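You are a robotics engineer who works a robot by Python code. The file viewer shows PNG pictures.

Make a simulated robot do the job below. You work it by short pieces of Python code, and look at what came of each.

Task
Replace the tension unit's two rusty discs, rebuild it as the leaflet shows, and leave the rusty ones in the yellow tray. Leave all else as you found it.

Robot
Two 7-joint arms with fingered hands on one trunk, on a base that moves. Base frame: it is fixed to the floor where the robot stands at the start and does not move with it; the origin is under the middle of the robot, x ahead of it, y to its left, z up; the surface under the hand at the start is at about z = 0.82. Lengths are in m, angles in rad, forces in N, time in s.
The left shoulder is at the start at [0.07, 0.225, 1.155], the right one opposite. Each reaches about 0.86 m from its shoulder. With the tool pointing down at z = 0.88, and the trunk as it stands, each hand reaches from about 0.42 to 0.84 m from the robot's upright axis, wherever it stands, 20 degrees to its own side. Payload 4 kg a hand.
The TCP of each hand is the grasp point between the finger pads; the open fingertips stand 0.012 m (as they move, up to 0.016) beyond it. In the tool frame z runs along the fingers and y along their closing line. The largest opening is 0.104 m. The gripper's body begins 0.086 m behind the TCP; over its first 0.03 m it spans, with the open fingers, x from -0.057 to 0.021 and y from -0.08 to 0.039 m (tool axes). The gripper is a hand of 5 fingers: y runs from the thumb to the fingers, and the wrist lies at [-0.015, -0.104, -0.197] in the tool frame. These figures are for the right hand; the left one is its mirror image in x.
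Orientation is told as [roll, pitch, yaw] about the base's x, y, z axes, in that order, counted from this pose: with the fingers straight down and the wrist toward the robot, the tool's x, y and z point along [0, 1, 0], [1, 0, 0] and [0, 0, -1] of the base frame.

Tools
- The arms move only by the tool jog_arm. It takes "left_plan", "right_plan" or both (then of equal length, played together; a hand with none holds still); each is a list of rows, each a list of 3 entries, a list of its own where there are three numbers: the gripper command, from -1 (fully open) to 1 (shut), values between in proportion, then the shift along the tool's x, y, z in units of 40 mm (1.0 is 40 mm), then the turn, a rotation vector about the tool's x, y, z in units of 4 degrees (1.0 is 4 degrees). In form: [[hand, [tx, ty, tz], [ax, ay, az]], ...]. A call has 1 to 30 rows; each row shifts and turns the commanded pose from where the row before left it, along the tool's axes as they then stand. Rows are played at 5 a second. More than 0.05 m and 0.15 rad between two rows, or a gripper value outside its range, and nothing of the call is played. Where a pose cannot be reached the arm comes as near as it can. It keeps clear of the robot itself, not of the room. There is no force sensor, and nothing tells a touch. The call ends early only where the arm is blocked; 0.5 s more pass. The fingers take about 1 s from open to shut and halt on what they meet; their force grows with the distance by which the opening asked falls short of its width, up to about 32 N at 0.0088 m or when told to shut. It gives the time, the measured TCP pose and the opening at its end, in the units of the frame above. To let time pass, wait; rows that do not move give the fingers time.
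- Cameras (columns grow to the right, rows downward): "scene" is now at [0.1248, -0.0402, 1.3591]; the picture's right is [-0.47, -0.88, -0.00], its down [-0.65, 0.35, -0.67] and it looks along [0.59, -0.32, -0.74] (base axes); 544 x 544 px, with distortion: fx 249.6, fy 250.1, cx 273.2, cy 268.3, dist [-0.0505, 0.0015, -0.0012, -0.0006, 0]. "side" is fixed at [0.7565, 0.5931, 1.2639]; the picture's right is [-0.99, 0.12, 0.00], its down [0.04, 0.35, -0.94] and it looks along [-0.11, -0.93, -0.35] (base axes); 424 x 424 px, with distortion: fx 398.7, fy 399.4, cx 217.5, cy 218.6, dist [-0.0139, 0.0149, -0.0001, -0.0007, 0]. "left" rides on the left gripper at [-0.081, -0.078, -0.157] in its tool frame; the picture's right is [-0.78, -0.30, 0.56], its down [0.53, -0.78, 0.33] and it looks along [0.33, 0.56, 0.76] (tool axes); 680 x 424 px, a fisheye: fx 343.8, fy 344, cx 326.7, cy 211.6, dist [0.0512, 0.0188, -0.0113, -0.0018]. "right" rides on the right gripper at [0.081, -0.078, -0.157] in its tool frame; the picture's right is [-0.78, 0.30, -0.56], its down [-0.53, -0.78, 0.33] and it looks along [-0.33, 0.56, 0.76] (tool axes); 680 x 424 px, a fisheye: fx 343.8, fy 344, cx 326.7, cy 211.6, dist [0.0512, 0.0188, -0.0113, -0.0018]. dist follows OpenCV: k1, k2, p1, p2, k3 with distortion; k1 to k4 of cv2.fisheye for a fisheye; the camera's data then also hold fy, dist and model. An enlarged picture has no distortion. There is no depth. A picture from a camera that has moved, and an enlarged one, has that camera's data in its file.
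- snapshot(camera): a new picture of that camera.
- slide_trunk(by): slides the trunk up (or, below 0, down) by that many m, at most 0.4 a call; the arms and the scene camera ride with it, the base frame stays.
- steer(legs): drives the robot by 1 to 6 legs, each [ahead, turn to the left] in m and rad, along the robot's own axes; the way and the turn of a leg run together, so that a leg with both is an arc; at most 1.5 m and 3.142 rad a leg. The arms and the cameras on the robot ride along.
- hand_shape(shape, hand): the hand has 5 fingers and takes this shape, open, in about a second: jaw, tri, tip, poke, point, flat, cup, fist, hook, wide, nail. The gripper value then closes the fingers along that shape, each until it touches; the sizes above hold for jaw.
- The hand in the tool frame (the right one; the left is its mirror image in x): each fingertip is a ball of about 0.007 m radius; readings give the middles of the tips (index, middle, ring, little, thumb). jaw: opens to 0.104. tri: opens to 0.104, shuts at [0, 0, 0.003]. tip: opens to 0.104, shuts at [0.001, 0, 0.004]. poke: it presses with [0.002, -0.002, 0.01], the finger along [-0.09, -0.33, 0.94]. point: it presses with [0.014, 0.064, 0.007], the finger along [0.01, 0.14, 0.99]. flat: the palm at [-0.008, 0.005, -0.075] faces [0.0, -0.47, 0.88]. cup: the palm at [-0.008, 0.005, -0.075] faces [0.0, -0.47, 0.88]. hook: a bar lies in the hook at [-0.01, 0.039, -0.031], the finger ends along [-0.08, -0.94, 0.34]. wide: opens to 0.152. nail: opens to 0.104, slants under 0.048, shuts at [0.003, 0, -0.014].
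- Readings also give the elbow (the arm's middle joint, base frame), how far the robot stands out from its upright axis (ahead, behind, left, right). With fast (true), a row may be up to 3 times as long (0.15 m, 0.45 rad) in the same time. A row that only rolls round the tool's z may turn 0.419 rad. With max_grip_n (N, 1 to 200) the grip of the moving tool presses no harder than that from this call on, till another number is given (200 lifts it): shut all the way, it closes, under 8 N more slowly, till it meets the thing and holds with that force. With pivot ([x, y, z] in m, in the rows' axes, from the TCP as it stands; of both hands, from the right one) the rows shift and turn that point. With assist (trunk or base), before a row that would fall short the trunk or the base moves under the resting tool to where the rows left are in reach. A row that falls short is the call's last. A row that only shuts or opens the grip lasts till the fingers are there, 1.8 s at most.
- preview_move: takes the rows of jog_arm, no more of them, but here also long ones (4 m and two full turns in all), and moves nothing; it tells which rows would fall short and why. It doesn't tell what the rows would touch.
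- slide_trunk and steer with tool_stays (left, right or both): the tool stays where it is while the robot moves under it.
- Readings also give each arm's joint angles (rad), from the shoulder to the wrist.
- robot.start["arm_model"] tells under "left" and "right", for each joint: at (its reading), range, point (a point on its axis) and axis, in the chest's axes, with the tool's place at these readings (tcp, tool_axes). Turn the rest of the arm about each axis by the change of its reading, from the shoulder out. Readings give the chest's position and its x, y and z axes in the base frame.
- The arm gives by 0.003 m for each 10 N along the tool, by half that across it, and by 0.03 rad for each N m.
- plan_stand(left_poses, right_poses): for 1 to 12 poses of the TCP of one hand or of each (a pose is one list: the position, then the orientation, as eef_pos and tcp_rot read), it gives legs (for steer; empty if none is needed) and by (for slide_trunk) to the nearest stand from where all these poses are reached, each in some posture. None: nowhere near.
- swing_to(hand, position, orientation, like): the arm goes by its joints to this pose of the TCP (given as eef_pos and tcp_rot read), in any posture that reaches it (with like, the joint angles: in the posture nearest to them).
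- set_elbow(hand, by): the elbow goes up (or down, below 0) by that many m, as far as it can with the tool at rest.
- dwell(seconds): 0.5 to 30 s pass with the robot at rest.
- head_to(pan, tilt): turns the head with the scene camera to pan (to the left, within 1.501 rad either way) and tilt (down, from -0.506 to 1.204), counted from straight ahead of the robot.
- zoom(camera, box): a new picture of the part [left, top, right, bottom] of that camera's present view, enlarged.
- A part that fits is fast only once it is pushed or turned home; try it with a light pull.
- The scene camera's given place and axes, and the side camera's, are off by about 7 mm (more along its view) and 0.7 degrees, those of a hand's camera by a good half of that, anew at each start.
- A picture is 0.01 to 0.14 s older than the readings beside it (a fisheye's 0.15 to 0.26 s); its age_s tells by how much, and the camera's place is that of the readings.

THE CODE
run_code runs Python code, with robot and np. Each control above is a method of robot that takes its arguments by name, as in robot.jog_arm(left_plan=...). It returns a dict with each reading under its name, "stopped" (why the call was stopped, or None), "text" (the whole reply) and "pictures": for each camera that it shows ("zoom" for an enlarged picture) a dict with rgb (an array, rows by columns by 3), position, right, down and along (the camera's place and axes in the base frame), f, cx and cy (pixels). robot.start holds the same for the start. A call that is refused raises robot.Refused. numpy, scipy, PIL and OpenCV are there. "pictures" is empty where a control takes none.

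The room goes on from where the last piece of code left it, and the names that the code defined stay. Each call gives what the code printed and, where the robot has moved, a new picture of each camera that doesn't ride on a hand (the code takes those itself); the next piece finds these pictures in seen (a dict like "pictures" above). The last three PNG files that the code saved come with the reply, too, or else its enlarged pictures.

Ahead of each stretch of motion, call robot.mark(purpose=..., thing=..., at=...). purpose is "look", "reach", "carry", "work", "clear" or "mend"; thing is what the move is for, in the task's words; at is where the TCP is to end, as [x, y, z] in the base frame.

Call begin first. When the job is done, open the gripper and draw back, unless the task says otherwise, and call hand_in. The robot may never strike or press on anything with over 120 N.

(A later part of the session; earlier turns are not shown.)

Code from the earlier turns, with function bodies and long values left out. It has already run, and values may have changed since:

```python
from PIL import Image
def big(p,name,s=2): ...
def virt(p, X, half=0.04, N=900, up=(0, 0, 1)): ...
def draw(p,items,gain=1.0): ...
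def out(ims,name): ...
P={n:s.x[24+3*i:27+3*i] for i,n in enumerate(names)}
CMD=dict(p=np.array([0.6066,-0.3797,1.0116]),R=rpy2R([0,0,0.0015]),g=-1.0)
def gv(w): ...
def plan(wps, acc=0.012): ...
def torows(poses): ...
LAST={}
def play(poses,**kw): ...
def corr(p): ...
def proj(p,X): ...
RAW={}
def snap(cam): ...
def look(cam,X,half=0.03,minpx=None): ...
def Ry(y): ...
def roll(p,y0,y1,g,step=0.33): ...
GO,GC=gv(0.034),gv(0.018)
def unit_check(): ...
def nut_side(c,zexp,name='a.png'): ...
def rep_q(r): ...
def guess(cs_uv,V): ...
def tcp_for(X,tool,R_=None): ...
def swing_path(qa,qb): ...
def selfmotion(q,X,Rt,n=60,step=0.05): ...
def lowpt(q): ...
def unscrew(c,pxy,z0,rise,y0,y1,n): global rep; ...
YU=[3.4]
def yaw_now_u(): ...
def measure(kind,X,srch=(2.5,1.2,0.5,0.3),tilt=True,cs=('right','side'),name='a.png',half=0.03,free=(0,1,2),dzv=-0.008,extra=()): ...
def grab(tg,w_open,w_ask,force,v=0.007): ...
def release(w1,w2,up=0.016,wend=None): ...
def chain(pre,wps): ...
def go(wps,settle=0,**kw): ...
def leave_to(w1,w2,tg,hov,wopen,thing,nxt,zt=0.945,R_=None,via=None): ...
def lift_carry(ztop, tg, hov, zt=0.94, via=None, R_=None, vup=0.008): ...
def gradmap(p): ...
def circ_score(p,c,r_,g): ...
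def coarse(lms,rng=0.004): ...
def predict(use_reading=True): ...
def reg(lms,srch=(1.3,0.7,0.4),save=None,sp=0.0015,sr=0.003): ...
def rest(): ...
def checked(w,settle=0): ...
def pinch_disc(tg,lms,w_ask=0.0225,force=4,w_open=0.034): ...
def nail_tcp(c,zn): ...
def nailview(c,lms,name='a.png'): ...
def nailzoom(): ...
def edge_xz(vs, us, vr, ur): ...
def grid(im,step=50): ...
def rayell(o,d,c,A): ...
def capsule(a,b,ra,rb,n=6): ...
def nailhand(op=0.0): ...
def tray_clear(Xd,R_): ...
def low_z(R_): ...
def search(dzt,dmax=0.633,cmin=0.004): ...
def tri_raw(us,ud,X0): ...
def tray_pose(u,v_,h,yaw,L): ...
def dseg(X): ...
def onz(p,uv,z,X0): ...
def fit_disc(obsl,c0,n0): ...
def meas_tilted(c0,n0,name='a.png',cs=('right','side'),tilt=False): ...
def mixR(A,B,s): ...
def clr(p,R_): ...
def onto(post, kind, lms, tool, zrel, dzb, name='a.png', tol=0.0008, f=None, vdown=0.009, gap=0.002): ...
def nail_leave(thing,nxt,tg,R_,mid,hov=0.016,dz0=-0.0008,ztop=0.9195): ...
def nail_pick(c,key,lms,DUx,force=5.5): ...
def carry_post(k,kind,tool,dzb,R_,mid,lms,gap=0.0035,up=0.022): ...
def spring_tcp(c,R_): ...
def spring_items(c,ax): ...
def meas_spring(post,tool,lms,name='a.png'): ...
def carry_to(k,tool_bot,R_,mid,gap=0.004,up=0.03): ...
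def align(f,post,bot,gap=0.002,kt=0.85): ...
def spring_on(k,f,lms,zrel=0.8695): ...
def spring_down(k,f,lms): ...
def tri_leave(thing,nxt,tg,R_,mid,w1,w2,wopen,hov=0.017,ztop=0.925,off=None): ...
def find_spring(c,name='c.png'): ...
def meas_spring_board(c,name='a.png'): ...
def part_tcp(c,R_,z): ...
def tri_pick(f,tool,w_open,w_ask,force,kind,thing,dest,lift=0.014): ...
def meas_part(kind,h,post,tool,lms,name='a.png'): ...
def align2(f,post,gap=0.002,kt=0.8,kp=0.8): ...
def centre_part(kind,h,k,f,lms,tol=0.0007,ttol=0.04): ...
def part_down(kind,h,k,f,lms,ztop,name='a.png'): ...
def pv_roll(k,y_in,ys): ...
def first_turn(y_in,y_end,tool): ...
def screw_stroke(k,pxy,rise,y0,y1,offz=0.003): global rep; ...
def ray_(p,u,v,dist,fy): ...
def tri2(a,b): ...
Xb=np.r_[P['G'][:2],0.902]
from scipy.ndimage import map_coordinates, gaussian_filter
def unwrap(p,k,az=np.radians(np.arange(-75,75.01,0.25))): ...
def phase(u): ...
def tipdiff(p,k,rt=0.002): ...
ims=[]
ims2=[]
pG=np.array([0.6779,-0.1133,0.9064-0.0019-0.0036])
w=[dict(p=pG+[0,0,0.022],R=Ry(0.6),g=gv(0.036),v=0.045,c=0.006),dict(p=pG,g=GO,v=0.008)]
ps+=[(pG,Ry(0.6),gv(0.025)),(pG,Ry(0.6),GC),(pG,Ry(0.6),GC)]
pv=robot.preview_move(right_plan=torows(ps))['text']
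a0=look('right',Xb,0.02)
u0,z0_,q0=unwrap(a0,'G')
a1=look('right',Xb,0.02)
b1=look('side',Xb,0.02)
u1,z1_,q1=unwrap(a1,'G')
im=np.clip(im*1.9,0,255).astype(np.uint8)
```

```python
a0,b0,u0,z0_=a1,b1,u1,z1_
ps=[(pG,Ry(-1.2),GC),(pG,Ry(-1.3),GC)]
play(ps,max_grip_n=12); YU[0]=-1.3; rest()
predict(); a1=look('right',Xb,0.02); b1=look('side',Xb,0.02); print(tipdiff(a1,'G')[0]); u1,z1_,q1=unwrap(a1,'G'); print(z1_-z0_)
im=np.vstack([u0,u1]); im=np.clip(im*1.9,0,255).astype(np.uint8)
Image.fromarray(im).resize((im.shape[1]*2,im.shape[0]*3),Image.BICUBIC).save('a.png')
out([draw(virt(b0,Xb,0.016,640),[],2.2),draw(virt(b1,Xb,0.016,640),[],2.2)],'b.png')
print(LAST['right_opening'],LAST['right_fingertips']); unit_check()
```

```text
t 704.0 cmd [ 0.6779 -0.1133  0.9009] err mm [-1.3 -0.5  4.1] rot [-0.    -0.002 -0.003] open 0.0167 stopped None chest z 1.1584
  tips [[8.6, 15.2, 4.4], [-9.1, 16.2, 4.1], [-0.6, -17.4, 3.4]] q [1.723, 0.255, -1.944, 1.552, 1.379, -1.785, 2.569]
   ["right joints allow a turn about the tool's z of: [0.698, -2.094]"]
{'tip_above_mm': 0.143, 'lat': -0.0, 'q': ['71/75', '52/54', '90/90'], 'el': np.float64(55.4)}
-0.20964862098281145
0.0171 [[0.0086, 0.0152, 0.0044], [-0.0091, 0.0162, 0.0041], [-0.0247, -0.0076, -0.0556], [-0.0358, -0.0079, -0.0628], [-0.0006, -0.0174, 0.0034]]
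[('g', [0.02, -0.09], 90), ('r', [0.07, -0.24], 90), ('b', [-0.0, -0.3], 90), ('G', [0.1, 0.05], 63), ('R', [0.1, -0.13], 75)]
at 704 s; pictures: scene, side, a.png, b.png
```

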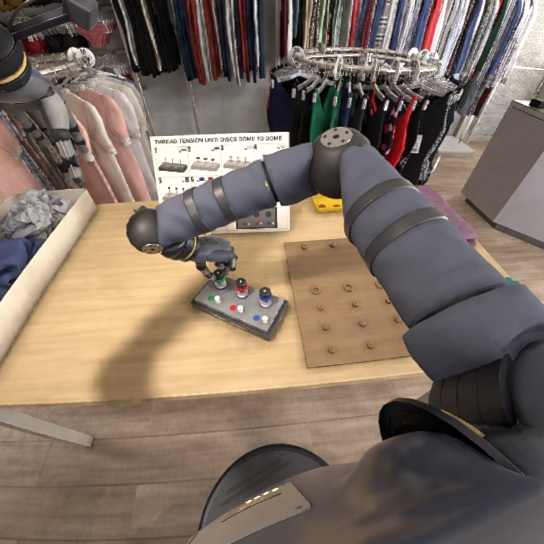

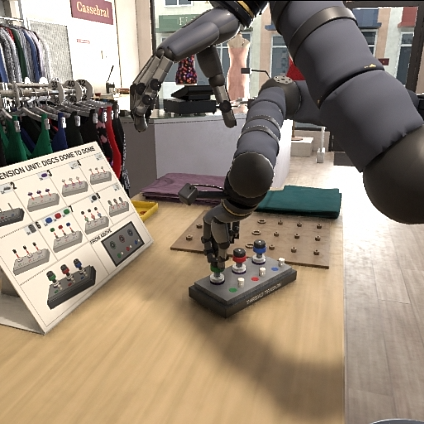

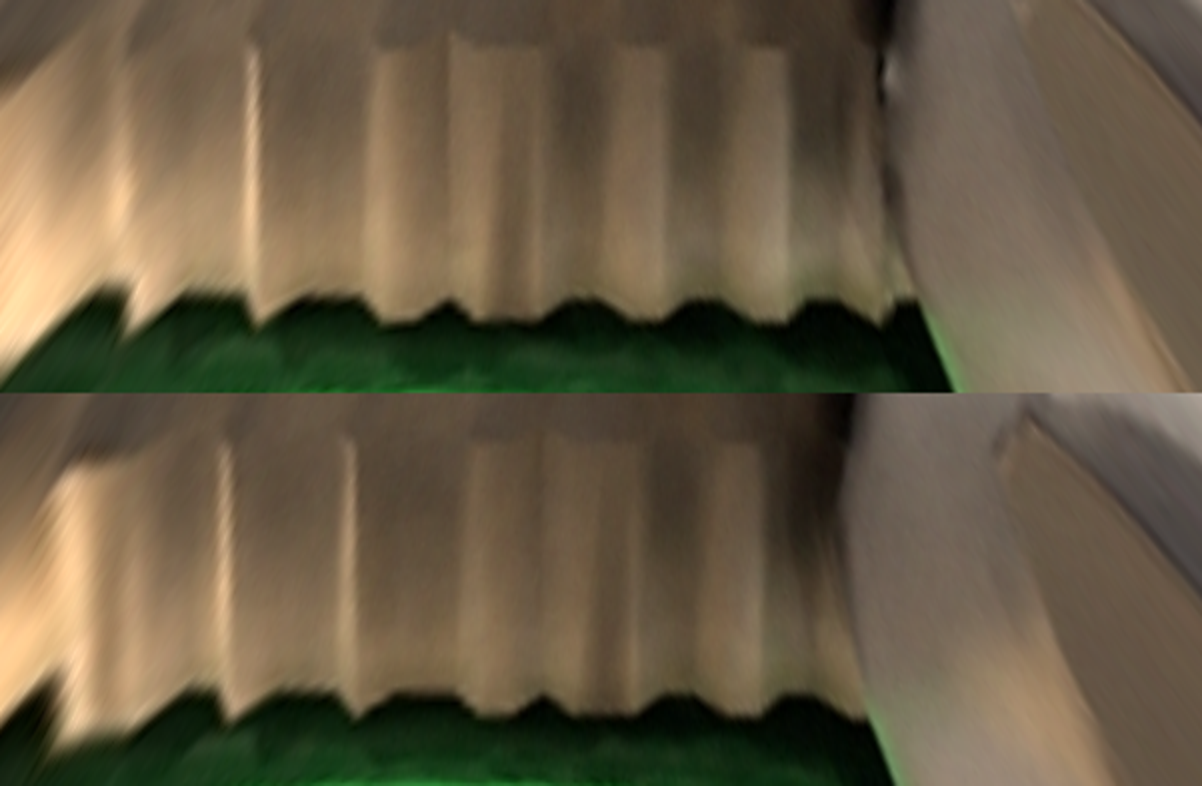

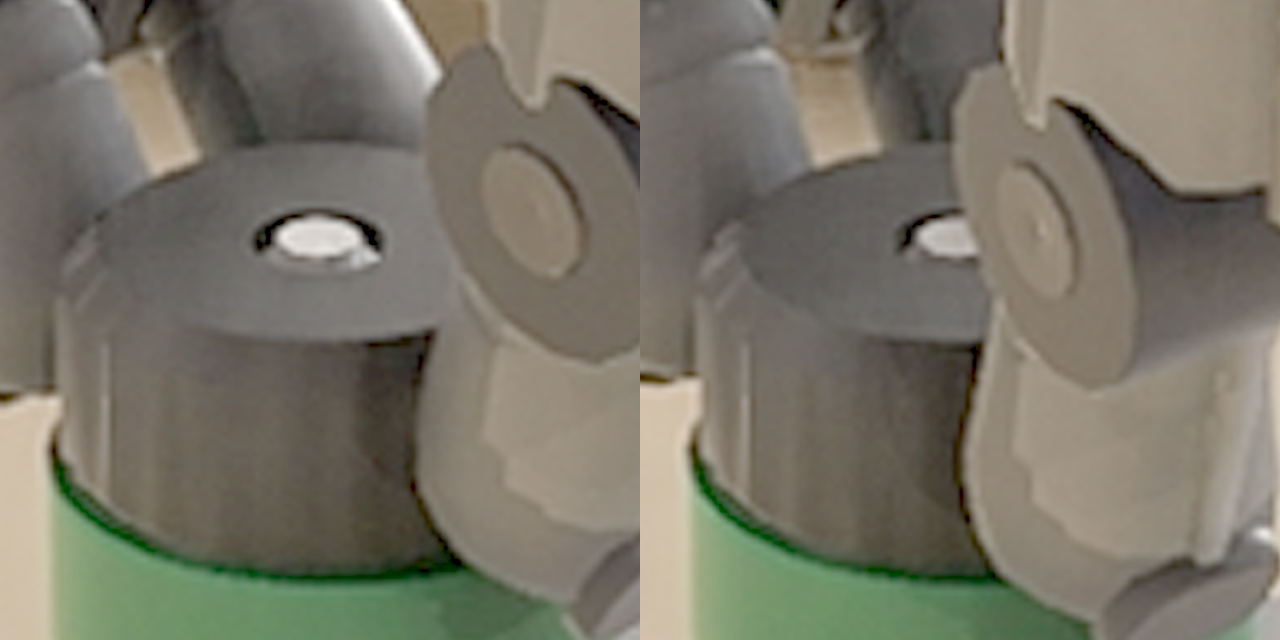

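```python
p0=CMD['p'].copy(); pe=np.array([0.60,-0.36,1.03])
robot.mark(purpose='clear',thing='nut',at=pe.tolist())
keep=dict(CMD); CMD.update(g=gv(0.036))
ps=plan([dict(p=p0+[0,0,0.02],v=0.012),dict(p=p0+[0,-0.005,0.07],g=gv(0.05),R=Ry(-1.15),v=0.035,c=0.03),dict(p=pe,R=Ry(-0.3),g=-1.0,v=0.045)]); CMD.update(keep)
ps=[(p0,CMD['R'],gv(0.028)),(p0,CMD['R'],gv(0.036))]+ps
pv=robot.preview_move(right_plan=torows(ps[:30]))['text']; assert pv.startswith('every'),pv
play(ps); rest(); unit_check(); predict()
ims=[]
for k in 'GRB':
    X=np.r_[P[k][:2],0.9065]; b=look('side',X,0.016); r_,ft,tp=tipdiff(b,k); print(k,r_)
    X=np.r_[P[k][:2],0.881]; b=look('side',X,0.036); ims.append(draw(virt(b,X,0.033,600),[],1.25))
out(ims,'a.png')
snap('scene')
T=np.array([0.88,-0.625,0.83]); ims=[]
for c in ('scene','right'):
    q=look(c,T,0.09)
    if q is not None: ims.append(draw(virt(q,T,0.08,640),[],1.1))
out(ims,'b.png')
Lf=np.array([0.965,-0.24,0.95]); q=look('scene',Lf,0.24); Image.fromarray(q['rgb']).save('c.png')
```

```text
t 708.9 cmd [ 0.6  -0.36  1.03] err mm [-1.4 -1.9  3. ] rot [ 0.001 -0.003 -0.006] open 0.0964 stopped None chest z 1.1582
  tips [[8.6, 58.2, 3.1], [-8.8, 59.3, 4.6], [-0.1, -59.6, 2.5]] q [2.241, 1.408, -2.03, 2.206, 1.196, -1.372, 1.121]
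   ["right joints allow a turn about the tool's z of: [2.094, -3.84]"]
[('g', [0.02, -0.1], 90), ('r', [0.06, -0.25], 90), ('b', [-0.0, -0.31], 90), ('G', [0.06, 0.11], 87), ('R', [0.1, -0.12], 73)]
G {'tip_above_mm': 0.153, 'lat': 0.023, 'q': ['70/84', '29/46', '90/90'], 'el': np.float64(26.5)}
R {'tip_above_mm': 0.152, 'lat': 0.016, 'q': ['77/87', '27/41', '72/75'], 'el': np.float64(25.1)}
B {'tip_above_mm': 0.152, 'lat': 0.058, 'q': ['79/88', '27/39', '73/81'], 'el': np.float64(23.8)}
at 713 s; pictures: scene, side, a.png, b.png, c.png
```

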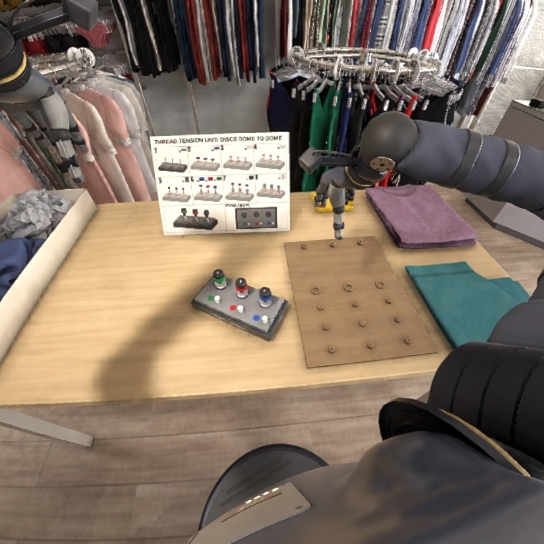

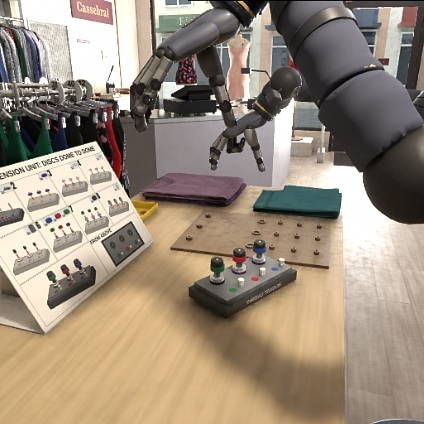

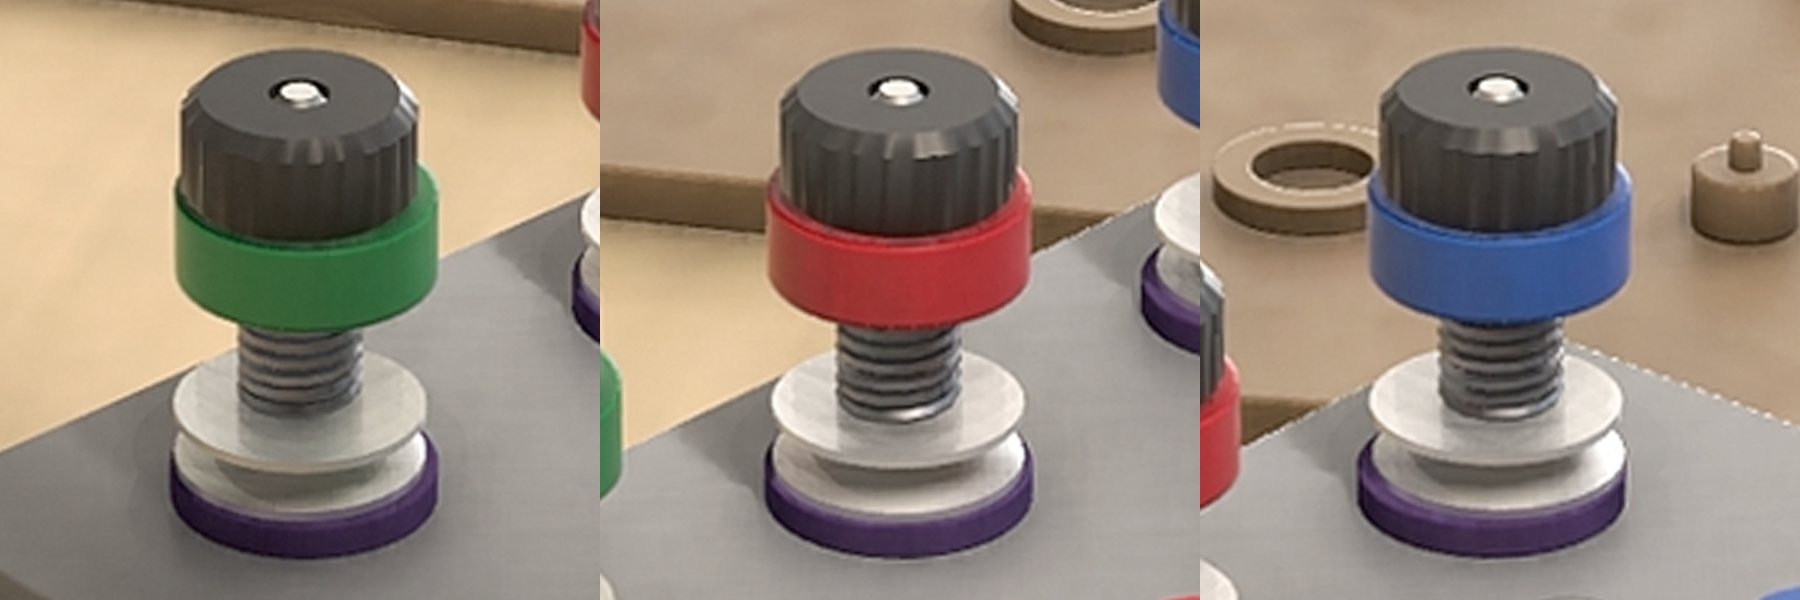

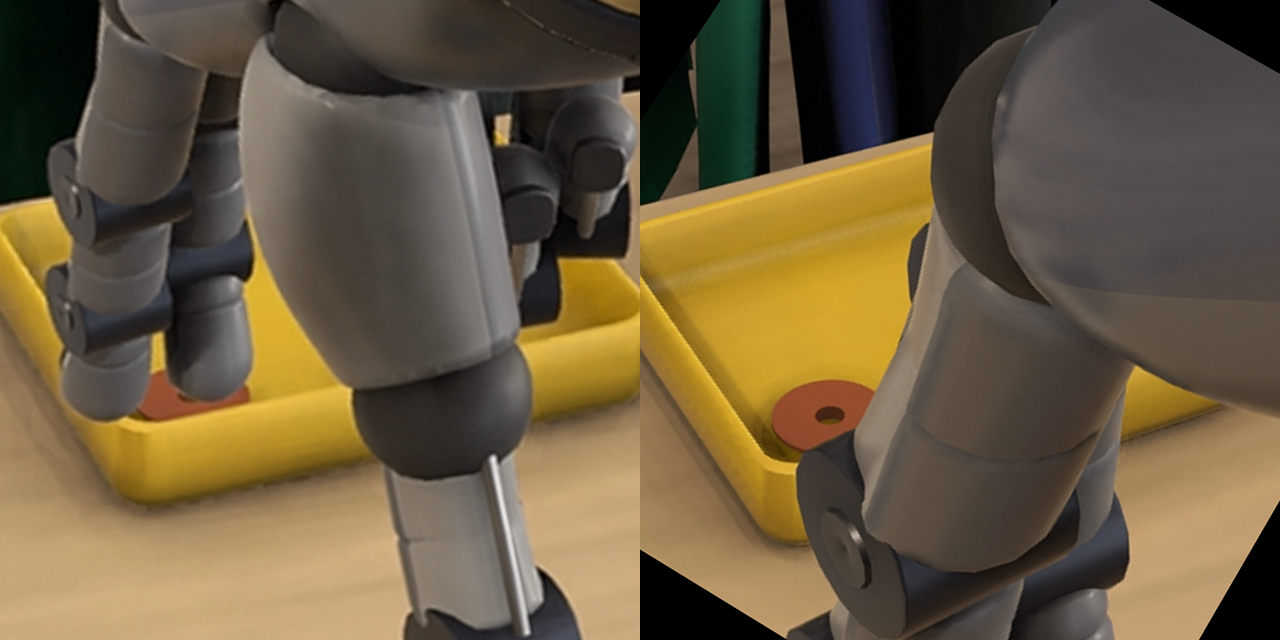

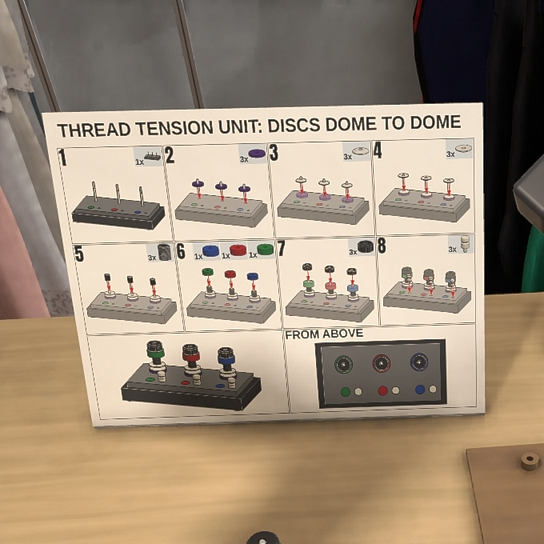

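```python
s0=robot.start['pictures']['side']['rgb']; s1=robot.snapshot(camera='side')['pictures']['side']['rgb']
Image.fromarray(np.hstack([s0,s1])).resize((424*4,424*2),Image.LANCZOS).save('a.png')
U=np.array([0.61,-0.14,0.87]); q=look('scene',U,0.13); Image.fromarray(q['rgb']).resize((1000,1000),Image.LANCZOS).save('b.png')
snap('left'); big(RAW['left'],'c.png')
```

```text
at 716 s; pictures: a.png, b.png, c.png
```

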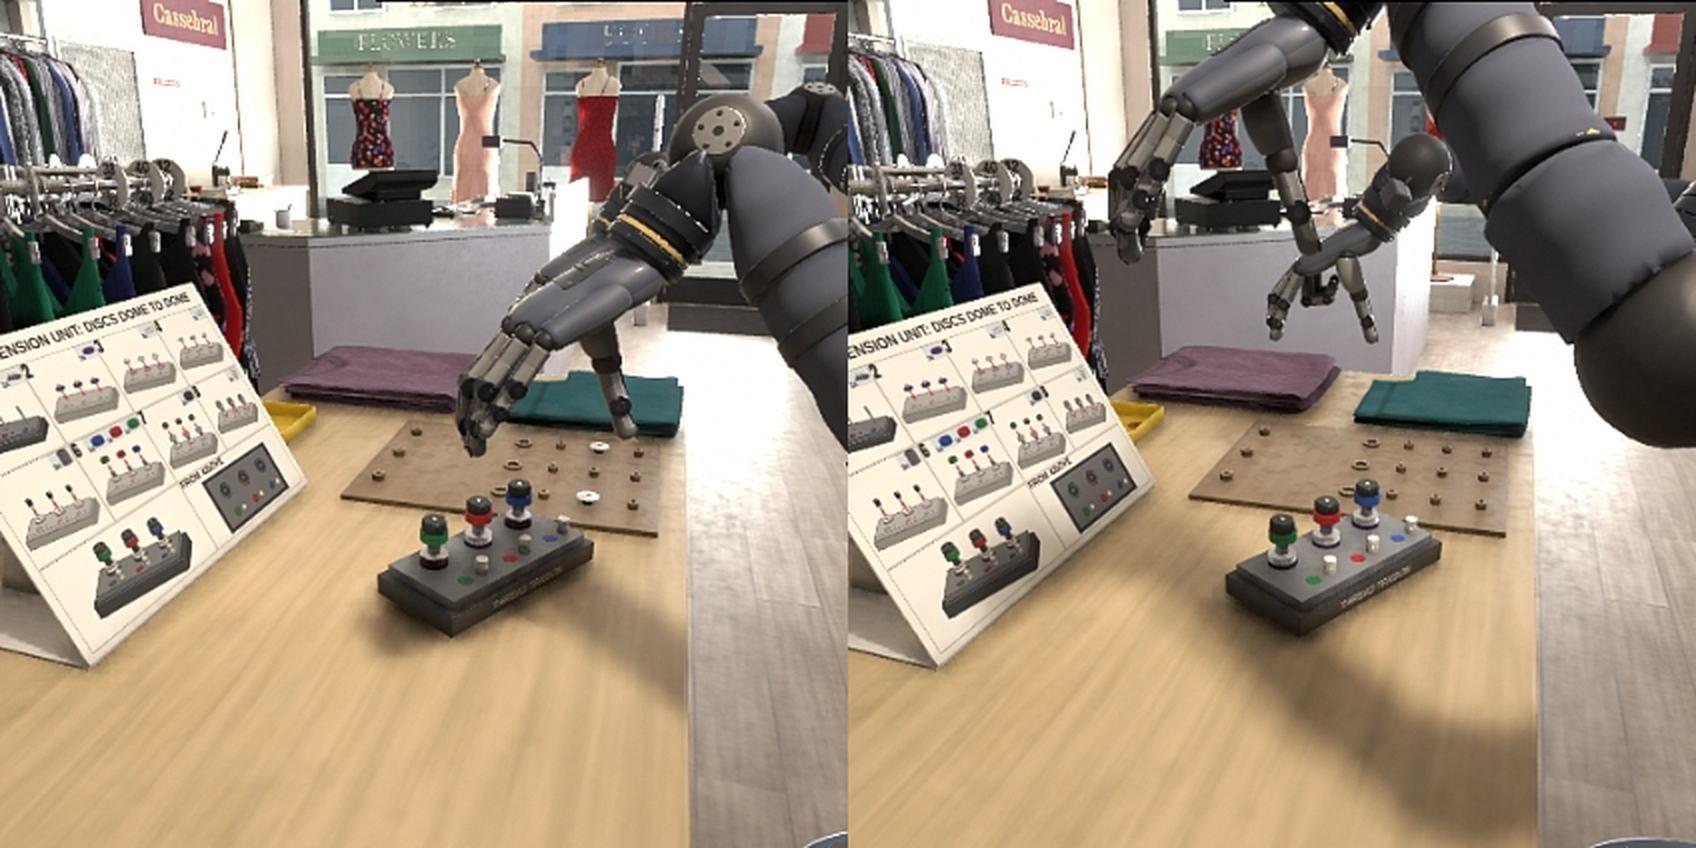

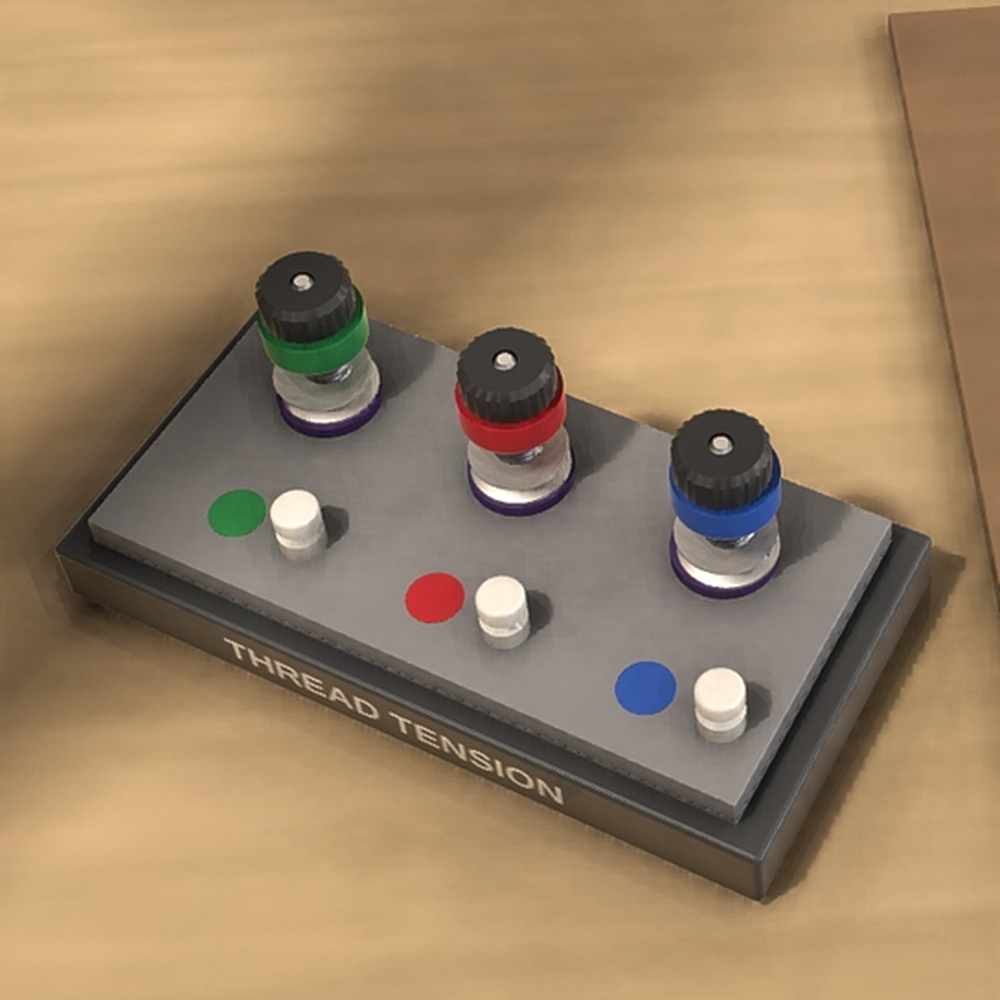

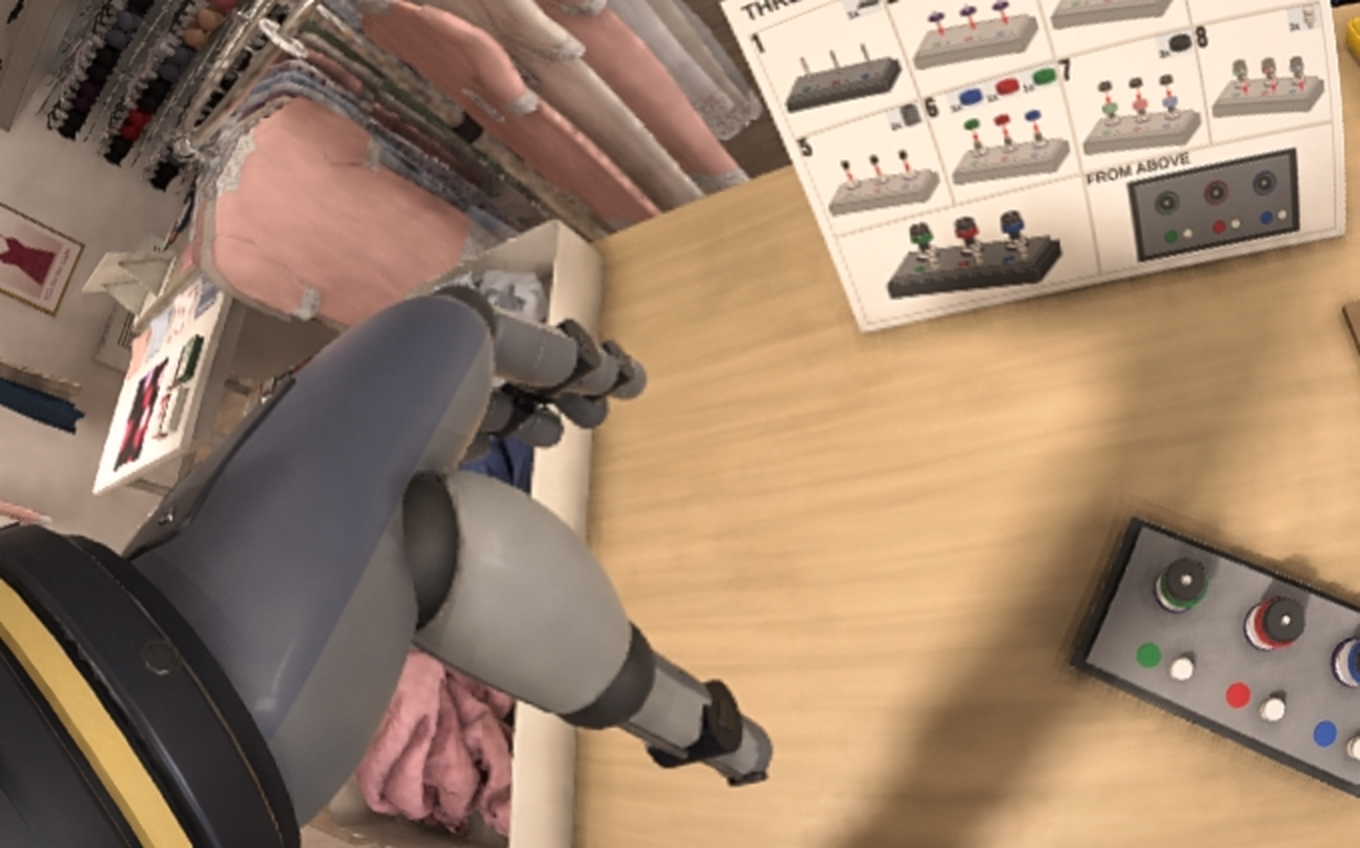

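Request:
hand_in()

```text
Handed in.
```

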